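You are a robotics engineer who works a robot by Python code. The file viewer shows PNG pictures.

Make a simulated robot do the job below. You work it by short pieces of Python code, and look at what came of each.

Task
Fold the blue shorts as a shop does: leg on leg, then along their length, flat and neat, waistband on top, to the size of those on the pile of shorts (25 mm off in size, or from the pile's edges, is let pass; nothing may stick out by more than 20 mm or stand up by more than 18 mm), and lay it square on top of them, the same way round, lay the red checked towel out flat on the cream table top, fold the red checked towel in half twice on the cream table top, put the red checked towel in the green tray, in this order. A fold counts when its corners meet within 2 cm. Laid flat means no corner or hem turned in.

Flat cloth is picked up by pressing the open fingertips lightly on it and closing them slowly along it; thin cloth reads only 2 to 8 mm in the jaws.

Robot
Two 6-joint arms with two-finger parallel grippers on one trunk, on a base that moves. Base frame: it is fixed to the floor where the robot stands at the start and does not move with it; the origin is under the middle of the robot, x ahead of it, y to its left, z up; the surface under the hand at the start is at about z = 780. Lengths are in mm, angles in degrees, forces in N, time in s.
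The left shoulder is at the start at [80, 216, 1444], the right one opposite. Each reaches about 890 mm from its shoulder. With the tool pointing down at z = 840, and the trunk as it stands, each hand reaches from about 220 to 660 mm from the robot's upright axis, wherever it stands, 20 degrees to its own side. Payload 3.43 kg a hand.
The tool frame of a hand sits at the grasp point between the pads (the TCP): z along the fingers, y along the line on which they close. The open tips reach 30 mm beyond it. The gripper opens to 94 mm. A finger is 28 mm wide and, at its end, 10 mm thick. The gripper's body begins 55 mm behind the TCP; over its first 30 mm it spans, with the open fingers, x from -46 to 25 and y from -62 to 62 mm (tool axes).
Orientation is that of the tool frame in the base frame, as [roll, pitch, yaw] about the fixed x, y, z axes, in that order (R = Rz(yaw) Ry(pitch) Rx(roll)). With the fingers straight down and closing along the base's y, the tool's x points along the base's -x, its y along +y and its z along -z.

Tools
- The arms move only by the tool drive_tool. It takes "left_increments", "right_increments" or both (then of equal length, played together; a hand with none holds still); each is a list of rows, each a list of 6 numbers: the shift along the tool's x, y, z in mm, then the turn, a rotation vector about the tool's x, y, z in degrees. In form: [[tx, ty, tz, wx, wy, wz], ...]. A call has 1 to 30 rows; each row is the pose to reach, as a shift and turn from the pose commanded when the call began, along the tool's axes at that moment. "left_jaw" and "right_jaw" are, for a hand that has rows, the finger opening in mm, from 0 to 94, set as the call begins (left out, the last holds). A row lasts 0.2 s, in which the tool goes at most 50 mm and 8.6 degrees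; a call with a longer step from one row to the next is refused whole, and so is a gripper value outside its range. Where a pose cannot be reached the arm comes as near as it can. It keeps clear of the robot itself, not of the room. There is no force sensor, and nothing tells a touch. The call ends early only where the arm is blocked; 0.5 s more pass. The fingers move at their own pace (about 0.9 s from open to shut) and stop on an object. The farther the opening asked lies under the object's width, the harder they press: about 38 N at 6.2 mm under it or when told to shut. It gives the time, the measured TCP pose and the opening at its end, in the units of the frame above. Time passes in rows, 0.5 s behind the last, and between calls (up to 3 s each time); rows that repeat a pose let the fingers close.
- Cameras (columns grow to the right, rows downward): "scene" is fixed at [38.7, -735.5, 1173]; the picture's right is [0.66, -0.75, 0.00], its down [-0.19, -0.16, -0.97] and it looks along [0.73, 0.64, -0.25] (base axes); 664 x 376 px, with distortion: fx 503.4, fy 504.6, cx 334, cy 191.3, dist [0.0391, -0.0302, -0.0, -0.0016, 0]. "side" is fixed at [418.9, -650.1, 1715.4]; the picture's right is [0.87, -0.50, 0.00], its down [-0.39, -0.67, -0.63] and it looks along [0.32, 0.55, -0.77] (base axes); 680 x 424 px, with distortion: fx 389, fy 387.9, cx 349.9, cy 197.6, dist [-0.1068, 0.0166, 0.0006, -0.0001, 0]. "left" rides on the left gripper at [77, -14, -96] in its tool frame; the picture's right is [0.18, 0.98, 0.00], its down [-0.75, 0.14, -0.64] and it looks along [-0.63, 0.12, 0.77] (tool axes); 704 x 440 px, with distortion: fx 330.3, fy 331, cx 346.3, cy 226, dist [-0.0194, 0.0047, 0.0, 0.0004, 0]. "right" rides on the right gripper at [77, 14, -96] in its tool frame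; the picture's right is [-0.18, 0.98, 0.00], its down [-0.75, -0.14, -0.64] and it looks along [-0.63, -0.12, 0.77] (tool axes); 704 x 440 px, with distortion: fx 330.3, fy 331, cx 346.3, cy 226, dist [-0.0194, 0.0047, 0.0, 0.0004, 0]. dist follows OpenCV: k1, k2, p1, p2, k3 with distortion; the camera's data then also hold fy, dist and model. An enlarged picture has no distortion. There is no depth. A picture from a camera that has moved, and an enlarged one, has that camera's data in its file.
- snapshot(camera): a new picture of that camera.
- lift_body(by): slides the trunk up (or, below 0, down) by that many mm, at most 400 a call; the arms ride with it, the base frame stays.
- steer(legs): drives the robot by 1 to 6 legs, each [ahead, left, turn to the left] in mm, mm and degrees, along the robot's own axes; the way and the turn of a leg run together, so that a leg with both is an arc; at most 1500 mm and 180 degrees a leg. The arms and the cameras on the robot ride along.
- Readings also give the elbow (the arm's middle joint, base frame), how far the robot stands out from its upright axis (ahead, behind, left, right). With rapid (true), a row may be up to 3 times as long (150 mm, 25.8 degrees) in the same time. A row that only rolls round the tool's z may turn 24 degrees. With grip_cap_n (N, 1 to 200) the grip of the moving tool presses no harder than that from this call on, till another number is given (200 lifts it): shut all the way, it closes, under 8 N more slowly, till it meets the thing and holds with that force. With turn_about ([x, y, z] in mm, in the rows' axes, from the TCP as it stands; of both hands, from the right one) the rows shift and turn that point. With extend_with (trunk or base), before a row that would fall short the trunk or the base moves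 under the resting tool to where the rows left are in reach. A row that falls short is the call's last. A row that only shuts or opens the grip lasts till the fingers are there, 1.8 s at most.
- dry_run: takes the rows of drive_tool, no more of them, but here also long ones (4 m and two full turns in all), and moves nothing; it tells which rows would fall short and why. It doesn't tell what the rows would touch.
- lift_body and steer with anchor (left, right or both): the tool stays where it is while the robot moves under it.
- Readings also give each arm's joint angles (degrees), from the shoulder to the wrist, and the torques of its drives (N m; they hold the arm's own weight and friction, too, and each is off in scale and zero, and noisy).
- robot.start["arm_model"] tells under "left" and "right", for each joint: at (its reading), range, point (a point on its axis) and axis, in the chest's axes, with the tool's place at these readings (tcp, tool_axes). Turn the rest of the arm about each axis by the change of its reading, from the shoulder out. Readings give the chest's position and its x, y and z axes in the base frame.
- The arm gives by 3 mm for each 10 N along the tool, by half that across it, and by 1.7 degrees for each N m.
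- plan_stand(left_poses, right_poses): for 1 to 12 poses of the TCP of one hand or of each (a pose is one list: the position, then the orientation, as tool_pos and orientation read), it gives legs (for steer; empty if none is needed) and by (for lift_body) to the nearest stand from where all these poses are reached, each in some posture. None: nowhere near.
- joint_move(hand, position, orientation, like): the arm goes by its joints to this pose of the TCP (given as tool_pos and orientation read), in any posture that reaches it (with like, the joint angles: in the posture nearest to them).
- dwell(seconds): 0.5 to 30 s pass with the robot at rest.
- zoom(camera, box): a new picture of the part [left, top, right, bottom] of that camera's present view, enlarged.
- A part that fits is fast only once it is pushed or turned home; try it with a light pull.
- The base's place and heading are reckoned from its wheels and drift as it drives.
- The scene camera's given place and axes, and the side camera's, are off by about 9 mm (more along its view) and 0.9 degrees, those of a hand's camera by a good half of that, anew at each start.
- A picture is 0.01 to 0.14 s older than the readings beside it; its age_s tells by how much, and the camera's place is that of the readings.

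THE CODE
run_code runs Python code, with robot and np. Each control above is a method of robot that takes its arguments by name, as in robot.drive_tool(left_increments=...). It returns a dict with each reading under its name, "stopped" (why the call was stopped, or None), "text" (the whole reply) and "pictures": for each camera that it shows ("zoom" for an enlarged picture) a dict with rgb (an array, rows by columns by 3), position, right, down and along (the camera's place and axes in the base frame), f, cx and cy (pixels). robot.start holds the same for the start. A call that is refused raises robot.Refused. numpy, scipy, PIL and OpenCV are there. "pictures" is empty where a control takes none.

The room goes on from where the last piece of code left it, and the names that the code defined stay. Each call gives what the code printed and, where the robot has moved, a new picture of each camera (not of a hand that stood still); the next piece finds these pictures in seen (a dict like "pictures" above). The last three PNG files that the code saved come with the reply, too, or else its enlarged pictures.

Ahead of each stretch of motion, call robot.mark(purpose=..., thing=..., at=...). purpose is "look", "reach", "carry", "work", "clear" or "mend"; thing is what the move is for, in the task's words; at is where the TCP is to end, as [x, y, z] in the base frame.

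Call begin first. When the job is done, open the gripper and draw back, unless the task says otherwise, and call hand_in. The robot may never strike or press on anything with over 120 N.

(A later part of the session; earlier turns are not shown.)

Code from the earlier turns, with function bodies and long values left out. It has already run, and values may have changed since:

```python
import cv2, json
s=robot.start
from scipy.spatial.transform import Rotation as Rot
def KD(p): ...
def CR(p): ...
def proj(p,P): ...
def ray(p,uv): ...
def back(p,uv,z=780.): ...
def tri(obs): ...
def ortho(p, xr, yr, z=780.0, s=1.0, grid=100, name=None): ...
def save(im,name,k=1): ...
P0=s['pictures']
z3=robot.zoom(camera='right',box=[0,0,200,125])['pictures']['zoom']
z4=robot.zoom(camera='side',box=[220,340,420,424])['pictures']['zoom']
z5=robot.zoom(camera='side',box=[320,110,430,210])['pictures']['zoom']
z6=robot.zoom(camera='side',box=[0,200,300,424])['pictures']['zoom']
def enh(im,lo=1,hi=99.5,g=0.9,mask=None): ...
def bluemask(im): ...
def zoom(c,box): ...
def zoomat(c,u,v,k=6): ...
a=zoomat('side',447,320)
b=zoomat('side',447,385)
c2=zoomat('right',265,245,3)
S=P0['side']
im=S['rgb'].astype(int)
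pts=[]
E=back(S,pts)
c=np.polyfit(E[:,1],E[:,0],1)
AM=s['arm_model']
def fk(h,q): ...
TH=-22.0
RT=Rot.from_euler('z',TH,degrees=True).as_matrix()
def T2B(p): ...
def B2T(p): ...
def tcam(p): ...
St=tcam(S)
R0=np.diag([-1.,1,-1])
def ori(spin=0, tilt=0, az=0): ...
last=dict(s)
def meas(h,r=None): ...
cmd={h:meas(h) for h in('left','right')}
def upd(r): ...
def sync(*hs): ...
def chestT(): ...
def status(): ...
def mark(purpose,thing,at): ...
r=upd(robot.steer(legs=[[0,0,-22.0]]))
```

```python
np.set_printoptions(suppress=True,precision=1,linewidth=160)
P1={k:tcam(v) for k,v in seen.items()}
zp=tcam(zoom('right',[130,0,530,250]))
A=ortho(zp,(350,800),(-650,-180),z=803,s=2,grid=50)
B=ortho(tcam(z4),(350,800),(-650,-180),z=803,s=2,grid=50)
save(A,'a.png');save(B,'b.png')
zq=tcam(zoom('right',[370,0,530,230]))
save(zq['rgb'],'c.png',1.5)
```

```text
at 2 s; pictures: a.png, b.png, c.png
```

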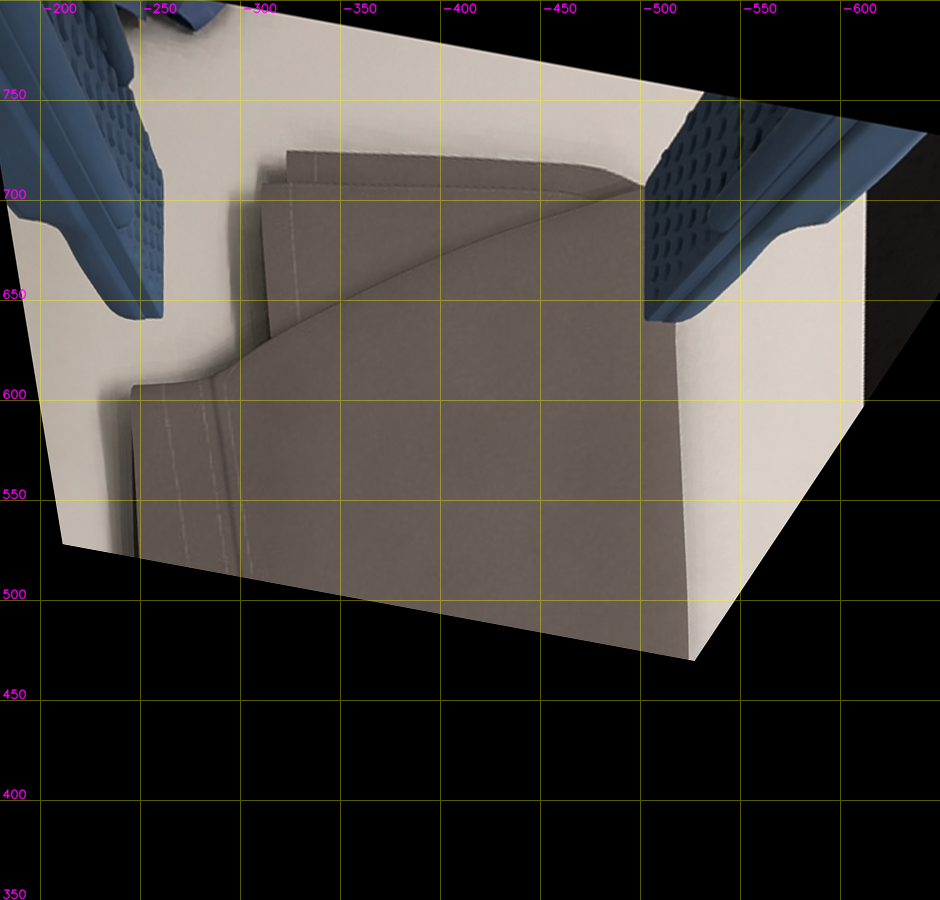

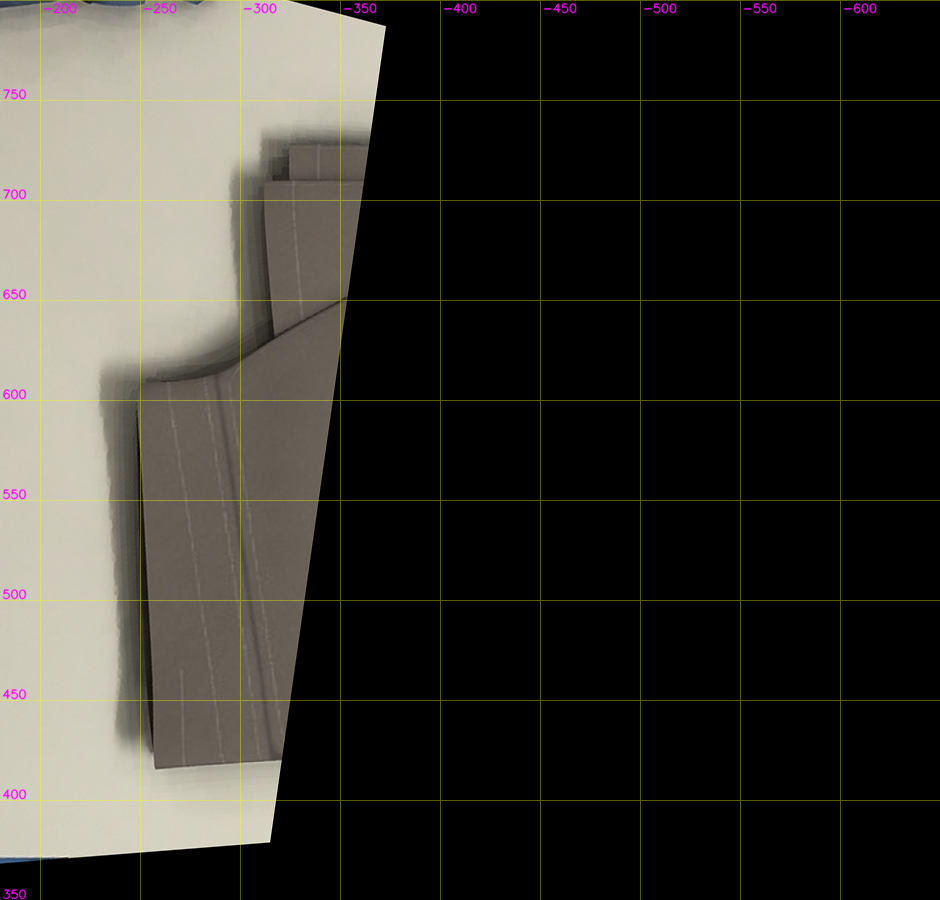

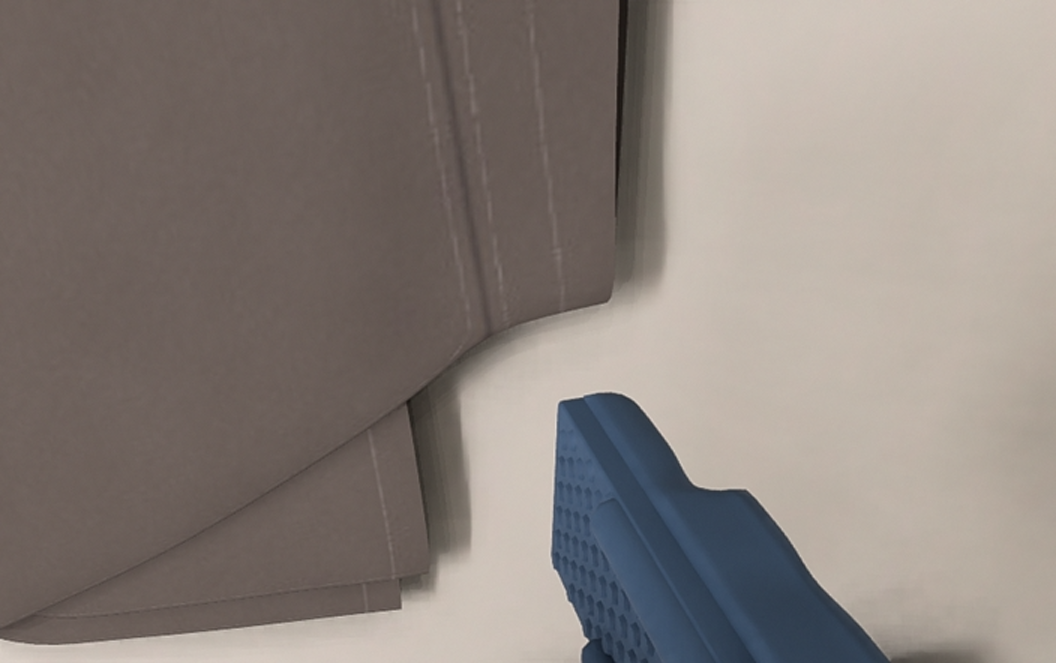

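```python
from scipy.optimize import least_squares
from scipy.interpolate import PchipInterpolator
from scipy.spatial.transform import Slerp
JI=[0,1,3,4,5,6]
def ik(h,p,R,stand=None,q0=None):
    # stand=(u,v,z,heading) of the chest in the table frame
    if stand is None: c,Rc=chestT()
    else: c=np.array(stand[:3],float);Rc=Rot.from_euler('z',stand[3],degrees=True).as_matrix()
    pc=Rc.T@(np.asarray(p,float)-c);Rr=Rc.T@R
    w=pc-205*Rr[:,2]; sg=1 if h=='left' else -1
    d=w-np.array([79.6,215.7*sg,0.2]); r=np.hypot(d[0],d[1]); D=np.linalg.norm(d)
    L1,L2=364.3,319.7
    yaw=np.arctan2(d[1],d[0]); Dc=min(D,680.9)
    a=np.arccos(np.clip((L1*L1+Dc*Dc-L2*L2)/(2*L1*Dc),-1,1)); line=np.arctan2(d[2],r)
    e1=line-a; el=np.array([L1*np.cos(e1),L1*np.sin(e1)]); f=np.array([r,d[2]])*Dc/D-el; e2=np.arctan2(f[1],f[0])
    m=AM[h];P=np.array(m['point']);u1=P[3]-P[1];u2=P[5]-P[3]
    e10=np.arctan2(u1[2],np.hypot(*u1[:2]));e20=np.arctan2(u2[2],np.hypot(*u2[:2]))
    q=np.zeros(7);q[0]=np.degrees(yaw)*sg;q[1]=m['at'][1]+np.degrees(e1-e10);q[3]=m['at'][3]+np.degrees((e2-e1)-(e20-e10))
    sols=[]
    # wrist: axes at q5=q6=q7=0
    p0,Rz0,_=fk(h,[q[0],q[1],0,q[3],0,0,0])
    M=Rz0.T@Rr
    a5=Rz0.T@(fk(h,[q[0],q[1],0,q[3],1,0,0])[1]);a5=Rot.from_matrix(a5).as_rotvec(degrees=True)
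    a6=Rz0.T@(fk(h,[q[0],q[1],0,q[3],0,1,0])[1]);a6=Rot.from_matrix(a6).as_rotvec(degrees=True)
    a7=Rz0.T@(fk(h,[q[0],q[1],0,q[3],0,0,1])[1]);a7=Rot.from_matrix(a7).as_rotvec(degrees=True)
    e=Rot.from_matrix(M).as_euler('ZYZ',degrees=True)
    wr=lambda x:(x+180)%360-180
    for A_,B_,C_ in((e[0],e[1],e[2]),(e[0]+180,-e[1],e[2]+180)):
        qq=q.copy();qq[4]=wr(A_)*np.sign(a5[2]);qq[5]=B_*np.sign(a6[1]);qq[6]=wr(C_)*np.sign(a7[2]);sols.append(qq)
    if q0 is None: q0=last[h+'_joint angles']
    q=min(sols,key=lambda x:np.abs(x[4:]-np.array(q0)[4:]).sum())
    rg=np.array(m['range']);mg=np.minimum(q-rg[:,0],rg[:,1]-q);mg[2]=99
    sh=c+Rc@np.array([79.6,215.7*sg,0.2])
    elb=c+Rc@(np.array([79.6,215.7*sg,0.2])+np.array([el[0]*np.cos(yaw),el[0]*np.sin(yaw),el[1]]))
    return dict(q=q,margin=mg.min(),j=int(mg.argmin())+1,D=D,sh=sh,el=elb,wr=c+Rc@w,ok=(mg.min()>0 and D<679))
def segd(a,b,c,d):
    t=np.linspace(0,1,15)[:,None];A=a+(b-a)*t;B=c+(d-c)*t
    return np.linalg.norm(A[:,None]-B[None],axis=2).min()
def caps(h,p,R,k):
    p=np.asarray(p,float);sy=-14 if h=='left' else 14
    return [(k['sh'],k['el'],65),(k['el'],k['wr'],52),(k['wr'],p-95*R[:,2],48),(p-70*R[:,2]-45*R[:,1]-10*R[:,0],p-70*R[:,2]+45*R[:,1]-10*R[:,0],32),(p-55*R[:,2],p+20*R[:,2],18),(p+R@np.array([85,sy,-108]),p+R@np.array([40,sy,-130]),24)]
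def gap(L,Rr,stand=None,kl=None,kr=None):
    kl=kl or ik('left',*L,stand);kr=kr or ik('right',*Rr,stand)
    return min(segd(a,b,c,d)-r1-r2 for a,b,r1 in caps('left',*L,kl) for c,d,r2 in caps('right',*Rr,kr))
def show(h,p,R,stand=None,q0=None):
    k=ik(h,p,R,stand,q0);print(h,np.round(p),'q',np.round(k['q']),'margin %.0f(j%d) D %.0f elbow z %.0f'%(k['margin'],k['j'],k['D'],k['el'][2]),'OK' if k['ok'] else 'NO');return k
for h in('left','right'): show(h,*meas(h))
k=show('right',[700,-300,1000],ori(30,40,20));print(fk('right',k['q'])[0]+chestT()[0],fk('right',k['q'])[1].round(2)-ori(30,40,20).round(2))
k=show('left',[700,300,1000],ori(-30,40,-50));print(fk('left',k['q'])[0]+chestT()[0],fk('left',k['q'])[1].round(2)-ori(-30,40,-50).round(2))
def plan(L=None,R=None,v=180.,w=32.,n=None,ease=True):
    W={h:[cmd[h]]+[(np.array(p,float),(r if r is not None else None)) for p,r in x] for h,x in(('left',L),('right',R)) if x}
    for h in W:
        for i in range(1,len(W[h])):
            if W[h][i][1] is None: W[h][i]=(W[h][i][0],W[h][i-1][1])
    m=len(next(iter(W.values())));assert all(len(x)==m for x in W.values())
    T=[0]
    for i in range(1,m):
        T.append(T[-1]+max(0.02,max(max(np.linalg.norm(x[i][0]-x[i-1][0])/v,np.degrees(Rot.from_matrix(x[i][1]@x[i-1][1].T).magnitude())/w) for x in W.values())))
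    T=np.array(T);N=n or max(1,int(np.ceil(T[-1]/0.2+(1 if ease else 0))))
    while True:
        sp=np.ones(N)
        if ease and N>=4: sp[0]=.55;sp[-1]=.4;sp[-2]=.85
        ts=np.minimum(np.cumsum(sp)/sp.sum()*T[-1],T[-1]);out={};ok=True
        for h,x in W.items():
            Pp=np.array([a for a,b in x]);pp=PchipInterpolator(T,Pp)(ts) if m>2 else Pp[0]+(Pp[1]-Pp[0])*(ts/T[-1])[:,None]
            rr=Slerp(T,Rot.from_matrix([b for a,b in x]))(ts).as_matrix()
            out[h]=list(zip(pp,rr));seq=[cmd[h]]+out[h]
            for a_,b_ in zip(seq[:-1],seq[1:]):
                if np.linalg.norm(a_[0]-b_[0])>49 or np.degrees(Rot.from_matrix(a_[1]@b_[1].T).magnitude())>8.4: ok=False
        if ok: return out
        N+=1
def rows(h,seq):
    p0,R_=cmd[h]
    return [[float(x) for x in np.r_[R_.T@(p-p0),Rot.from_matrix(R_.T@R).as_rotvec(degrees=True)]] for p,R in seq]
def check(pl,stand=None,verbose=True):
    N=len(next(iter(pl.values())));ks={};good=True
    for h in('left','right'):
        seq=pl.get(h,[cmd[h]]*N);q=last[h+'_joint angles'];ks[h]=[]
        for p,R in seq:
            k=ik(h,p,R,stand,q);k['dq']=np.abs(k['q']-q).max();q=k['q'];k['pose']=(p,R);ks[h].append(k)
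        if h in pl:
            i=int(np.argmin([k['margin'] for k in ks[h]]))
            if verbose:print(h,'rows',N,'margin %.0f (j%d row %d) Dmax %.0f elbow zmin %.0f dq %.0f'%(ks[h][i]['margin'],ks[h][i]['j'],i,max(k['D'] for k in ks[h]),min(k['el'][2] for k in ks[h]),max(k['dq'] for k in ks[h])),'q end',np.round(q))
            good&=all(k['ok'] for k in ks[h])
    g=[gap(a['pose'],b['pose'],kl=a,kr=b) for a,b in zip(ks['left'],ks['right'])]
    if verbose:print('arm gap %.0f row %d'%(min(g),np.argmin(g)))
    return good and min(g)>0
def run(pl,lj=None,rj=None,force=False,quiet=False,**kw):
    ok=check(pl,verbose=not quiet)
    if not ok and not force: raise RuntimeError('plan fails check')
    N=len(next(iter(pl.values())))
    for i in range(0,N,30):
        a={h+'_increments':rows(h,pl[h][i:i+30]) for h in pl}
        if i==0:
            if lj is not None:a['left_jaw']=float(lj)
            if rj is not None:a['right_jaw']=float(rj)
        r=upd(robot.drive_tool(**a,**kw))
        for h in pl: cmd[h]=pl[h][i:i+30][-1]
        if r['stopped']:
            print('STOPPED',r['stopped']);status();sync();raise RuntimeError('stopped')
    if not quiet: status()
    return r
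def go(L=None,R=None,lj=None,rj=None,v=180.,w=32.,n=None,ease=True,**kw):
    return run(plan(L,R,v,w,n,ease),lj,rj,**kw)
def tip(p,R): return (np.asarray(p,float)-30*R[:,2],R)   # pose with the finger tips' middle at p
def snap(c): return tcam(robot.snapshot(camera=c)['pictures'][c])
_zoom=zoom
def zoom(c,box): return tcam(robot.zoom(camera=c,box=[int(b) for b in box])['pictures']['zoom'])
def zoomP(c,P,k=4):
    p=snap(c);uv=proj(p,P);return zoomat(c,uv[0],uv[1],k)
for st in [(220,0,1324,0),(220,-60,1324,0)]:
    for t in(20,30,45): show('right',*tip([1000,-250,785],ori(0,t,0)),st)
```

```text
left [ 593.  163. 1023.] q [  -6.   29.    0.   83.    0. -112.    6.] margin 3(j6) D 559 elbow z 1145 OK
right [ 551. -363. 1023.] q [  18.   25.    0.   89.   -0. -114.  -18.] margin 1(j6) D 539 elbow z 1133 OK
right [ 700 -300 1000] q [ 15.  26.   0.  74.  23. -68. -47.] margin 47(j6) D 587 elbow z 1136 OK
[ 699.6 -301.3 1000.4] [[0. 0. 0.]
 [0. 0. 0.]
 [0. 0. 0.]]
left [ 700  300 1000] q [ 19.  37.   0.  56.  38. -79. -52.] margin 36(j6) D 635 elbow z 1177 OK
[700.7 298.5 999.8] [[0. 0. 0.]
 [0. 0. 0.]
 [0. 0. 0.]]
right [ 990. -250.  813.] q [  3.  52.   0.  23.   1. -55.  -4.] margin 21(j4) D 698 elbow z 1130 NO
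right [ 985. -250.  811.] q [  3.  45.   0.  33.   2. -48.  -4.] margin 31(j4) D 674 elbow z 1093 OK
right [ 979. -250.  806.] q [  4.  33.   0.  47.   4. -36.  -6.] margin 45(j4) D 652 elbow z 1040 OK
right [ 990. -250.  813.] q [ -2.  52.   0.  23.  -1. -55.   3.] margin 21(j4) D 697 elbow z 1130 NO
right [ 985. -250.  811.] q [ -3.  45.   0.  33.  -2. -48.   3.] margin 31(j4) D 673 elbow z 1093 OK
right [ 979. -250.  806.] q [ -3.  33.   0.  48.  -3. -36.   5.] margin 46(j4) D 652 elbow z 1040 OK
at 2 s; pictures: none, as the robot has not moved
```

```python
mark('reach','blue shorts',[761,-393,903])
r=upd(robot.steer(legs=[[210,-30,0]]));print(r['text'][:200])
if not r['stopped']:
    r=upd(robot.lift_body(by=-120))
sync();status()
```

```text
time: 4.9
left_tool_pos: [792.2, -175.5, 1022.9]
left_orientation: [-180.0, 0.1, 158.1]
left_width: 94.1
left_joint angles: [-5.9, 29.0, 0.0, 82.8, 0.0, -111.8, 6.0]
left_joint torques: [0.6, 22.63, 0
left [801.4 132.6 902.5] err [0. 0. 0.] ang 0.0 w 94.1 q [-5.9, 28.9, 0.0, 82.9, 0.0, -111.9, 6.0]
right [ 756.5 -392.6  904.9] err [0. 0. 0.] ang 0.0 w 94.0 q [17.5, 25.2, 0.0, 89.2, 0.0, -114.4, -17.4]
chest [ 207.   -29.6 1323.5] hdg 0.0 t 6.9 stopped None
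at 7 s; pictures: scene, right, left, side
```

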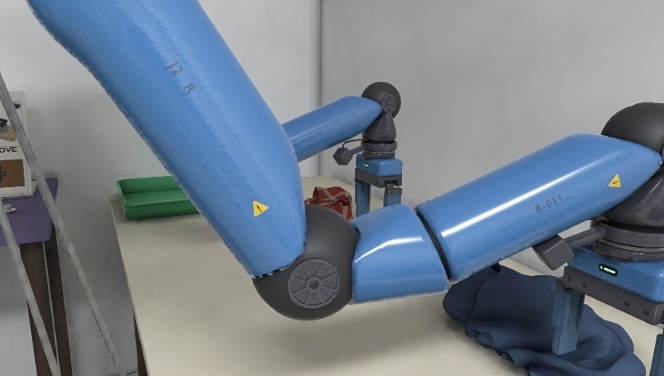

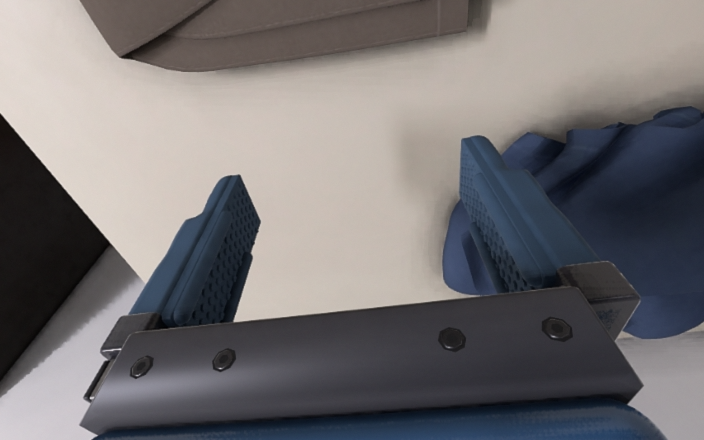

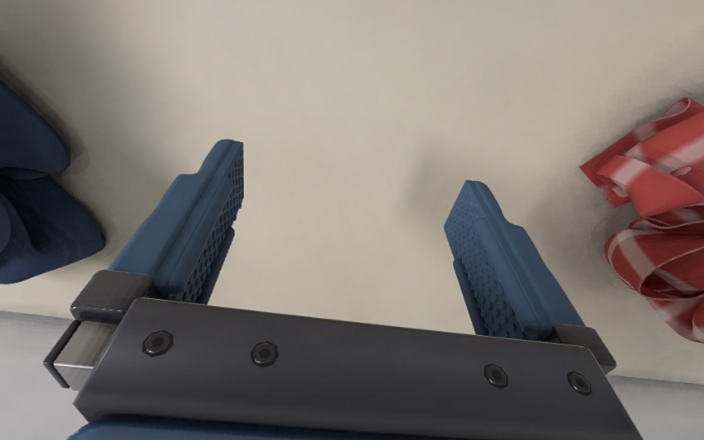

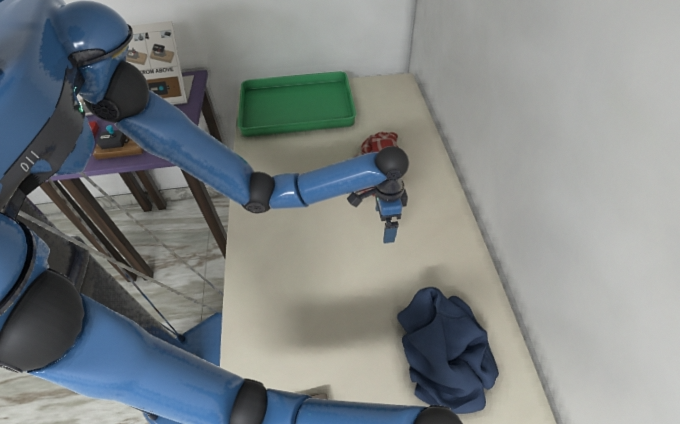

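```python
Rg=ori(100,25,0)
pl=plan(R=[([830,-340,945],ori(50,15,0)),([935,-275,925],Rg)],w=38)
mark('reach','blue shorts',[935,-275,925])
run(pl)
pr=snap('right');save(enh(pr['rgb']),'a.png',1.6)
```

```text
right rows 15 margin 1 (j6 row 0) Dmax 602 elbow zmin 1012 dq 6 q end [   3.   37.    0.   69.    1.  -81. -103.]
arm gap 294 row 14
left [801.8 132.6 902.3] err [ 0.4  0.1 -0.2] ang 0.0 w 94.1 q [-5.9, 29.0, 0.0, 82.9, 0.0, -111.9, 6.0]
right [ 934.3 -275.6  922.1] err [-0.7 -0.6 -2.9] ang 0.4 w 94.0 q [3.0, 36.9, 0.0, 69.2, 1.1, -81.4, -103.1]
chest [ 207.3  -29.6 1323.4] hdg 0.0 t 10.5 stopped None
at 11 s; pictures: scene, right, side, a.png
```

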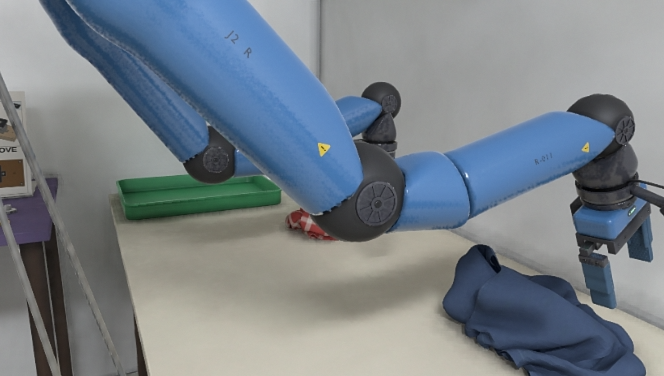

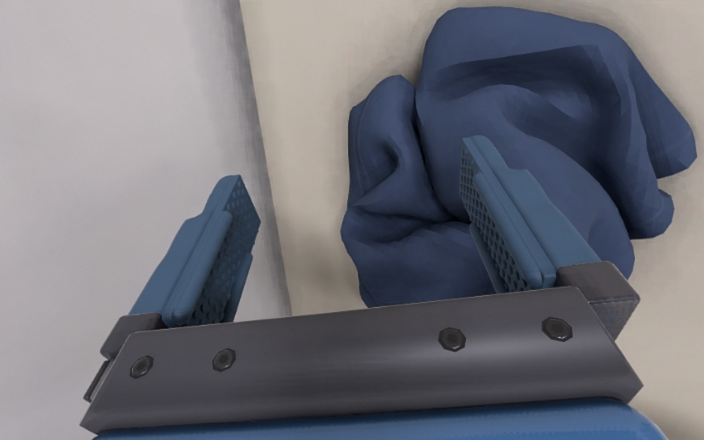

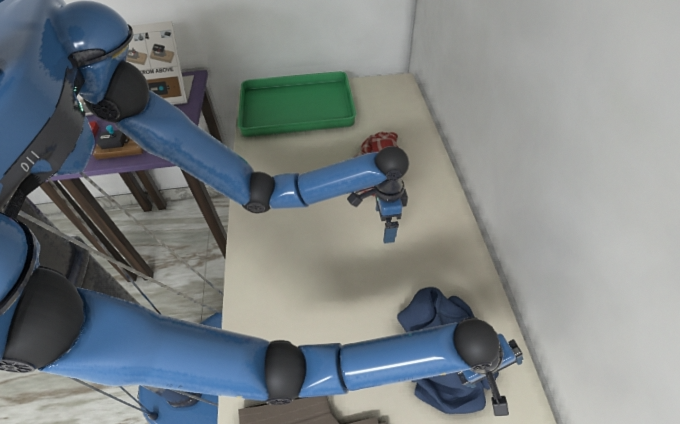

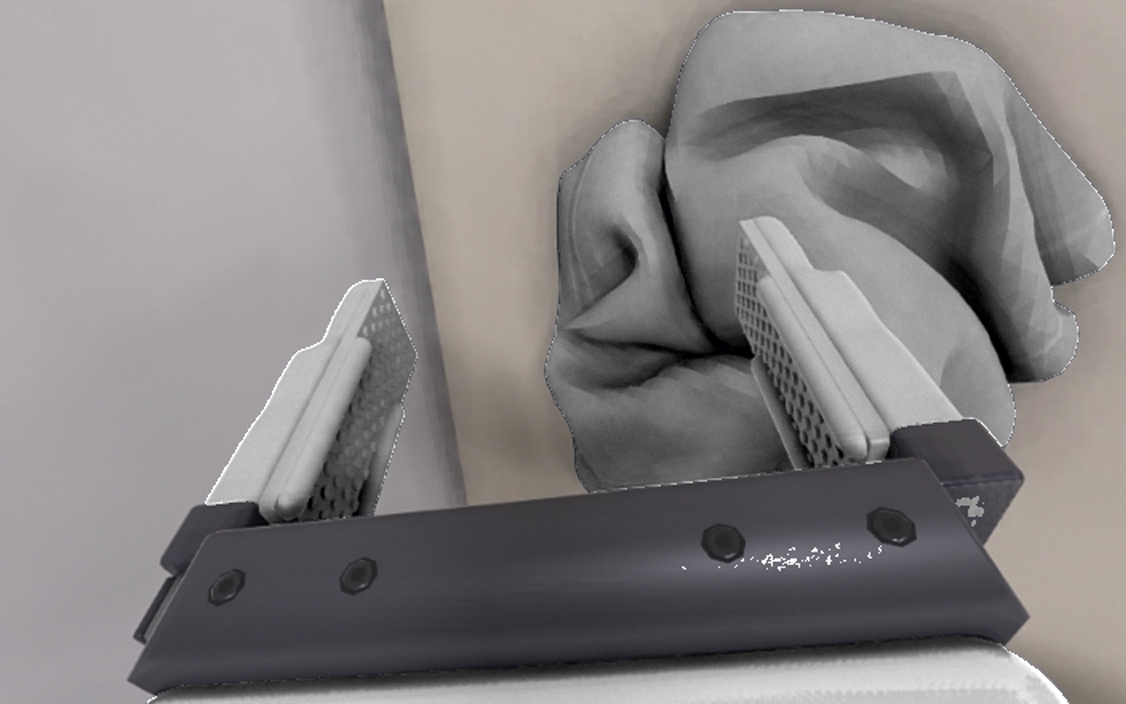

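```python
d1=zoom('right',[310,60,470,240]);save(enh(d1['rgb']),'a.png',1.8)
d2=zoomat('right',385,125,6);save(enh(d2['rgb']),'b.png',1.8)
bt=tcam(b);at_=tcam(a)
print(tri([(pr,(565/1.6,332/1.6)),(at_,(853/1.5,540/1.5))]))
print(tri([(pr,(560/1.6,178/1.6)),(bt,(930/1.5,(870-635)/1.5))]))
print(tri([(pr,(635/1.6,121/1.6)),(bt,(855/1.5,(996-635)/1.5))]))
print(tri([(pr,(1112/1.6,252/1.6)),(bt,(238/1.5,(1022-635)/1.5))]))
```

```text
(array([ 978.3, -205.3,  828.7]), [4.4, 4.4])
(array([ 993.4, -267.8,  801.8]), [4.7, 4.7])
(array([ 946.8, -304.9,  845. ]), [3.5, 3.5])
(array([ 798.2, -277.7,  806.7]), [2.0, 2.0])
at 11 s; pictures: a.png, b.png
```

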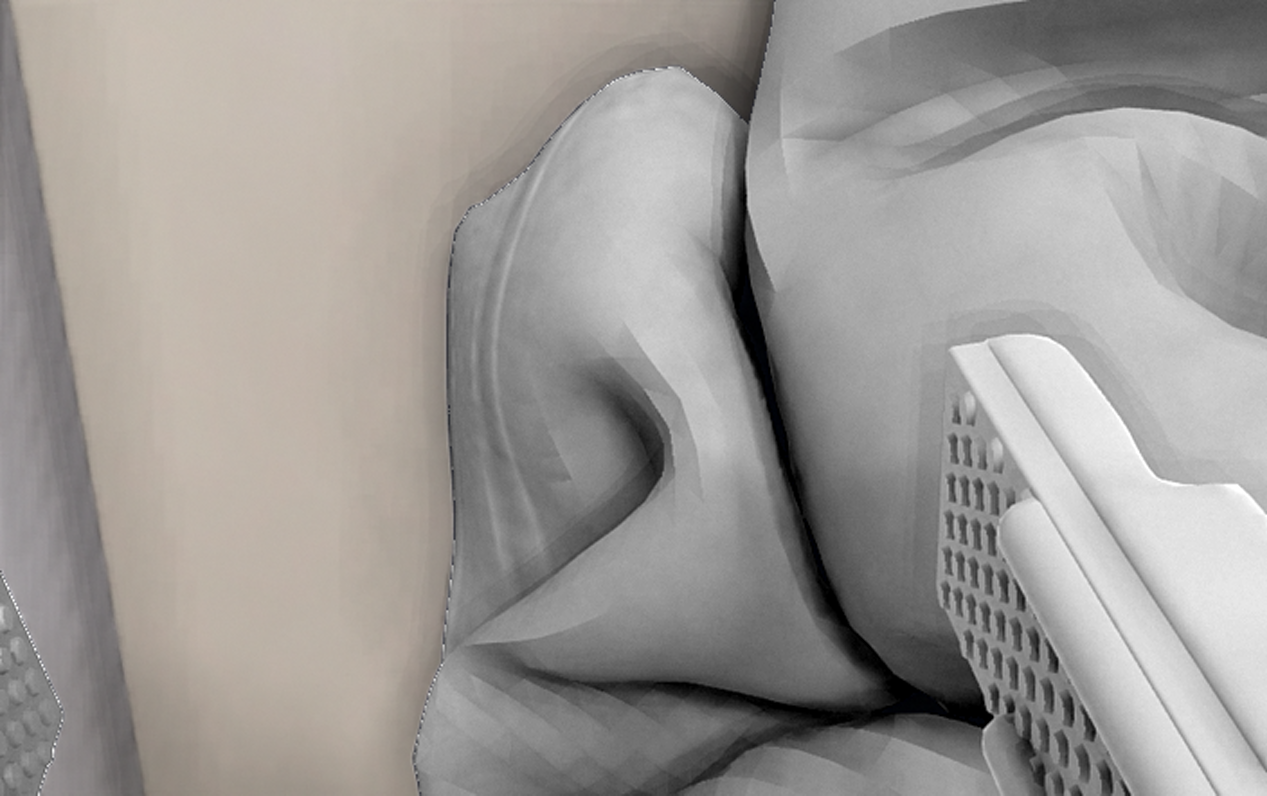

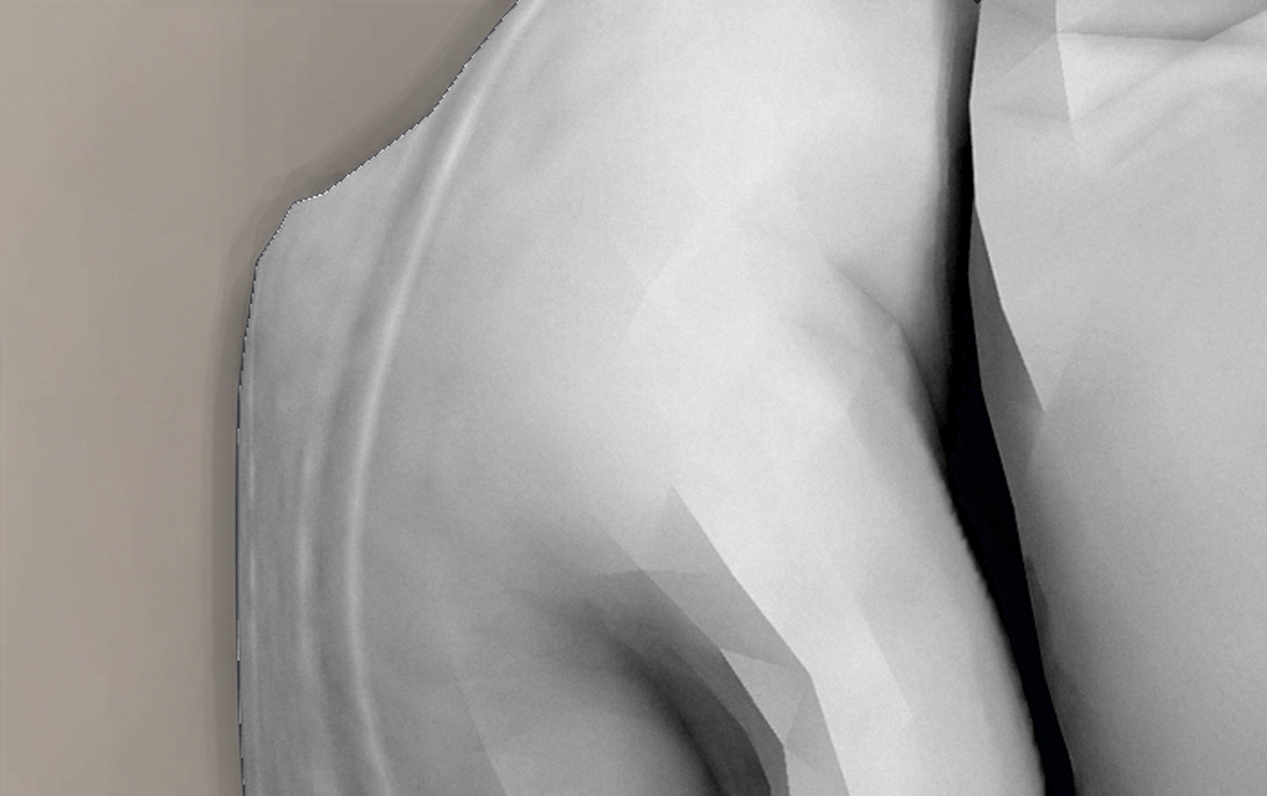

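```python
def fingers(p,R,w):
    out=[]
    for sg in(-1,1):
        out.append(np.array([p+R@np.array([x,sg*y,30]) for x,y in((-14,w/2),(14,w/2),(14,w/2+10),(-14,w/2+10))]))
    return out
def draw(pic,polys=(),pts=(),k=1.5,e=False,col=(255,60,0)):
    im=enh(pic['rgb']) if e else pic['rgb'].copy()
    im=cv2.resize(im,None,fx=k,fy=k,interpolation=cv2.INTER_CUBIC)
    for P in polys:
        uv=(proj(pic,np.array(P,float))+0.5)*k-0.5;cv2.polylines(im,[np.round(uv*8).astype(np.int32)],True,col,1,cv2.LINE_AA,3)
    for i,P in enumerate(pts):
        uv=(proj(pic,np.array(P,float))+0.5)*k-0.5;cv2.circle(im,tuple(int(x) for x in np.round(uv)),3,(0,255,0),-1);cv2.putText(im,str(i),(int(uv[0])+4,int(uv[1])),0,.5,(0,255,0),1)
    return im
Rg=ori(100,30,3);G=tip([986,-256,806],Rg);show('right',*G)
F=fingers(*G,60);print(F)
save(draw(d1,F,e=True),'a.png');save(draw(bt,F,e=True),'b.png')
```

```text
right [ 971. -257.  832.] q [   2.   42.    0.   42.    3.  -54. -103.] margin 40(j4) D 661 elbow z 1079 OK
[array([[1009.4, -237.2,  820. ],
       [1013.8, -264.8,  821.7],
       [1022.3, -263.1,  826.7],
       [1017.9, -235.5,  825. ]]), array([[ 958.2, -247.2,  790.3],
       [ 962.6, -274.8,  792. ],
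       [ 954.1, -276.5,  787. ],
       [ 949.7, -248.9,  785.3]])]
at 11 s; pictures: a.png, b.png
```

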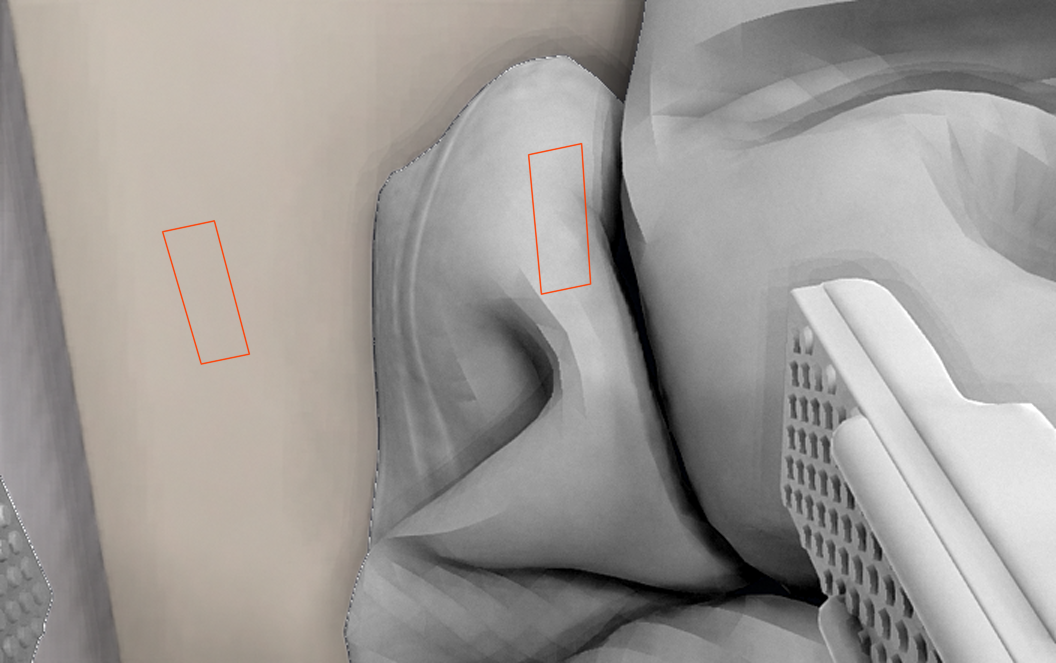

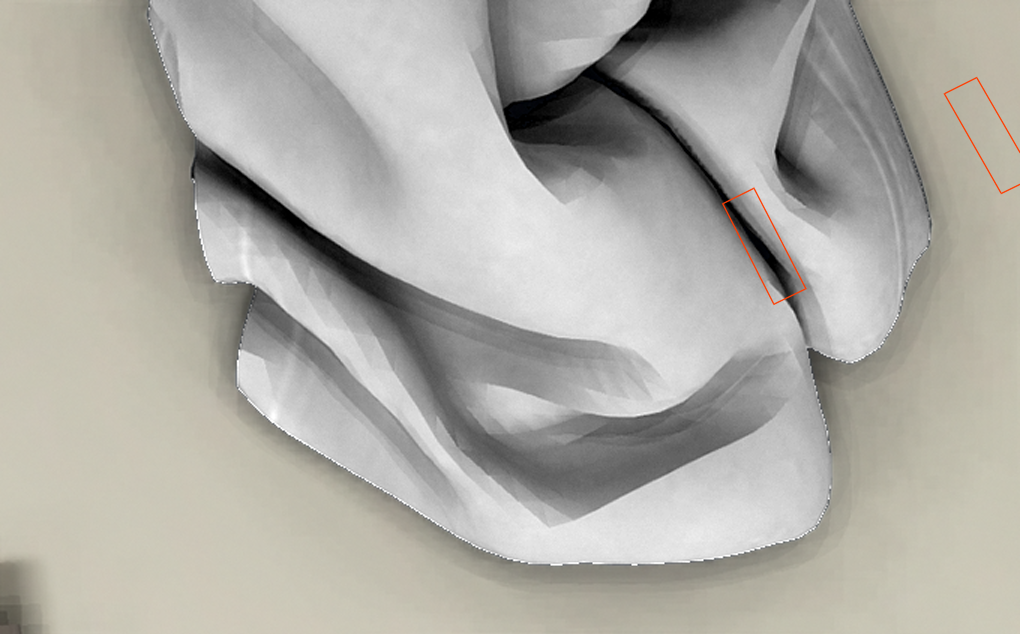

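```python
G=tip([989,-256,807],Rg)
mark('reach','blue shorts',G[0])
go(R=[(G[0]+[-10,0,40],Rg),G],rj=56,v=110)
def hold(hs,n=5,lj=None,rj=None,**kw):
    return run({h:[cmd[h]]*n for h in hs},lj,rj,quiet=True,**kw)
hold(['right'],5,rj=0);status()
```

```text
right rows 6 margin 37 (j6 row 0) Dmax 664 elbow zmin 1058 dq 7 q end [   2.   43.    0.   41.    3.  -54. -103.]
arm gap 268 row 5
left [801.8 132.8 902.2] err [ 0.4  0.3 -0.3] ang 0.0 w 94.1 q [-5.9, 29.0, 0.0, 82.8, 0.0, -111.8, 6.0]
right [ 975.1 -256.6  831.4] err [ 1.1  0.2 -1.6] ang 0.4 w 56.2 q [1.6, 43.1, 0.0, 40.1, 2.6, -53.3, -102.3]
chest [ 206.8  -29.5 1323.5] hdg 0.0 t 12.1 stopped None
left [801.4 133.2 902.8] err [0.1 0.7 0.3] ang 0.0 w 94.1 q [-5.9, 29.0, 0.0, 82.8, 0.0, -111.8, 6.0]
right [ 974.5 -257.8  831. ] err [ 0.5 -1.  -2. ] ang 0.5 w 2.0 q [1.7, 43.1, 0.0, 40.0, 2.6, -53.4, -102.3]
chest [ 207.3  -29.6 1323.4] hdg 0.0 t 13.8 stopped None
at 14 s; pictures: scene, right, side
```

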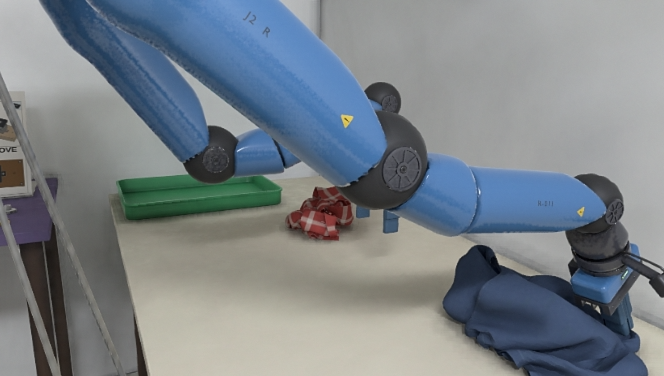

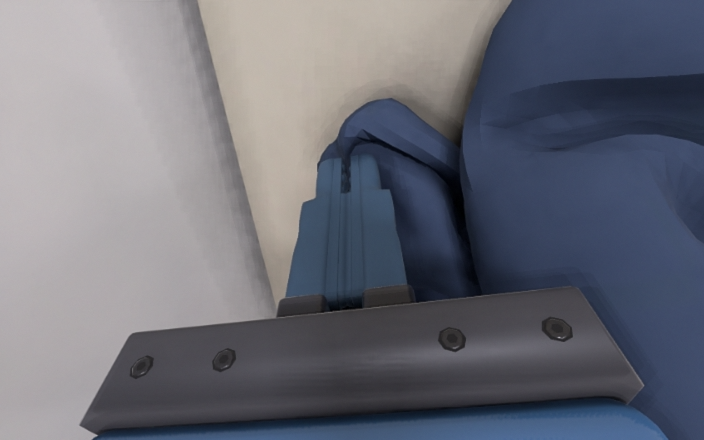

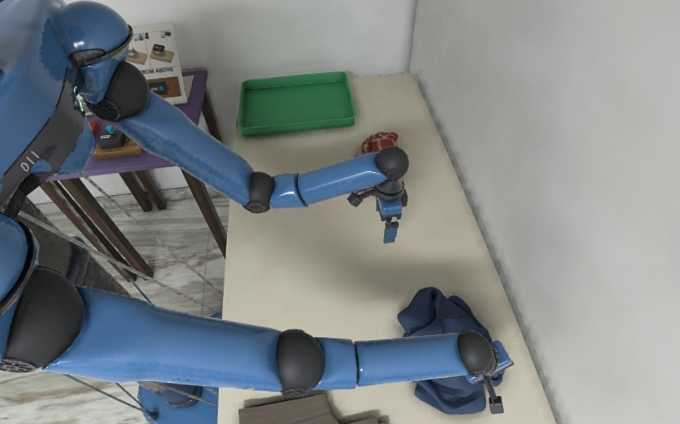

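```python
def oriz(z,x):
    z=np.array(z,float);z/=np.linalg.norm(z);x=np.array(x,float);x=x-z*(x@z);x/=np.linalg.norm(x);return np.c_[x,np.cross(z,x),z]
def dirv(az,el): return np.array([np.cos(np.radians(el))*np.cos(np.radians(az)),np.cos(np.radians(el))*np.sin(np.radians(az)),np.sin(np.radians(el))])
RL=oriz(dirv(-45,-20),dirv(45,0))
Rr=oriz(dirv(25,-20),dirv(-65,0))
pl=plan(R=[([955,-240,960],ori(100,38,5)),([880,-150,1200],ori(104,55,15)),([790,-20,1440],Rr)],
        L=[([770,180,940],ori(-15,10,0)),([690,270,1020],ori(-60,40,-30)),([620,260,1080],RL)],v=230,w=38)
check(pl)
print(Rr,RL)
```

```text
left rows 21 margin 2 (j6 row 2) Dmax 545 elbow zmin 960 dq 8 q end [  47.   -1.    0.  134.   76. -105. -139.]
right rows 21 margin 2 (j6 row 20) Dmax 646 elbow zmin 1039 dq 13 q end [ -24.   63.    0.  120.    1. -113.  -90.]
arm gap 267 row 20
[[ 0.4 -0.3  0.9]
 [-0.9 -0.1  0.4]
 [ 0.  -0.9 -0.3]] [[ 0.7  0.2  0.7]
 [ 0.7 -0.2 -0.7]
 [ 0.   0.9 -0.3]]
at 14 s; pictures: none, as the robot has not moved
```

```python
RL=oriz(dirv(-45,-15),[0,0,-1])
Rr=oriz(dirv(22,-8),dirv(-68,0))
pl=plan(R=[([955,-240,960],ori(100,38,5)),([885,-150,1200],ori(104,60,15)),([800,-20,1440],Rr)],
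        L=[([790,170,930],ori(-8,15,-10)),([760,235,1000],ori(-25,45,-25)),([720,260,1050],RL)],v=230,w=38)
mark('work','blue shorts',[800,-20,1440])
run(pl)
```

```text
left rows 16 margin 4 (j6 row 0) Dmax 546 elbow zmin 967 dq 7 q end [ 36.   6.   0. 116.  73. -91. -57.]
right rows 16 margin 17 (j6 row 14) Dmax 646 elbow zmin 1035 dq 13 q end [-25.  56.   0. 124.  -3. -98. -90.]
arm gap 266 row 15
left [ 720.8  261.2 1051. ] err [0.8 1.2 1. ] ang 0.1 w 94.1 q [36.3, 6.0, 0.0, 116.0, 72.9, -90.7, -57.1]
right [ 801.3  -19.2 1437.8] err [ 1.3  0.8 -2.2] ang 0.4 w 2.3 q [-24.7, 55.7, 0.0, 124.0, -2.7, -98.2, -90.1]
chest [ 207.   -30.  1323.1] hdg 0.0 t 17.5 stopped None
at 18 s; pictures: scene, right, left, side
```

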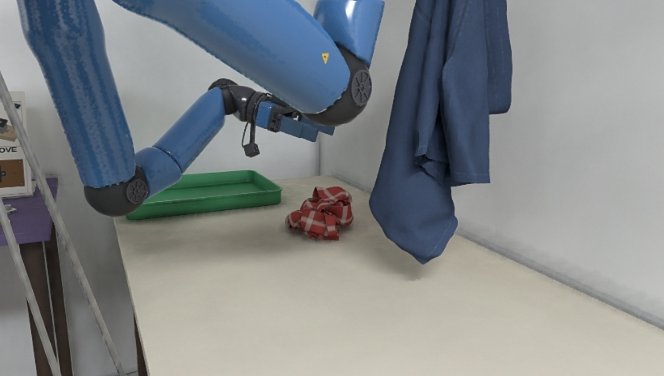

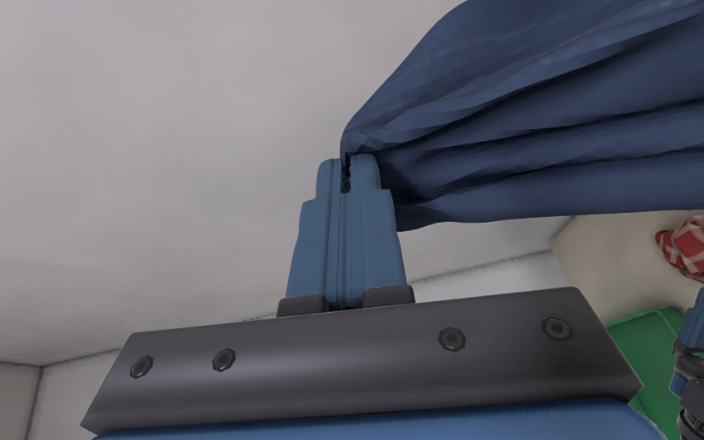

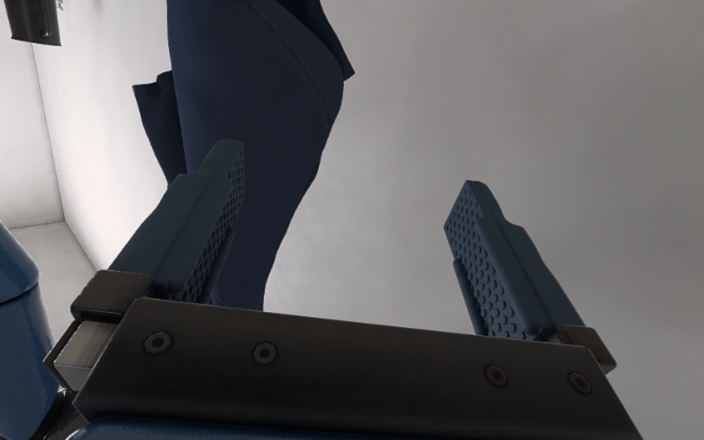

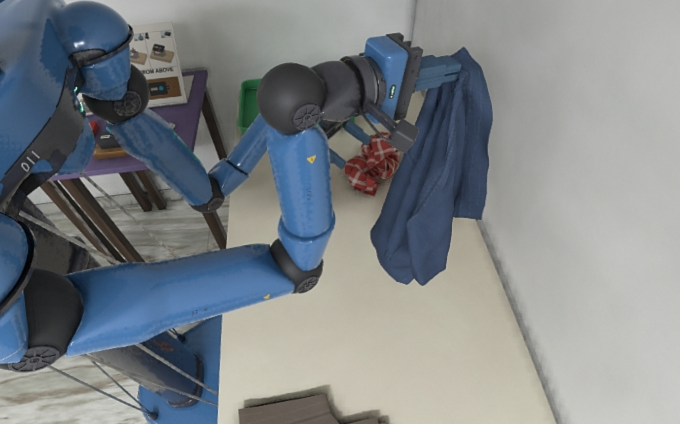

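```python
e1=zoom('side',[365,35,505,165]);e2=zoom('side',[365,160,505,290])
save(np.vstack([enh(e1['rgb']),enh(e2['rgb'])]),'a.png',1.5)
e3=zoom('scene',[360,0,530,140]);e4=zoom('scene',[360,130,530,270])
save(np.vstack([enh(e3['rgb']),enh(e4['rgb'])]),'b.png',1.5)
e5=zoom('left',[120,0,380,170]);e6=zoom('left',[120,160,380,330])
save(np.vstack([enh(e5['rgb'],hi=95),enh(e6['rgb'],hi=70)]),'c.png',1.5)
```

```text
at 24 s; pictures: a.png, b.png, c.png
```

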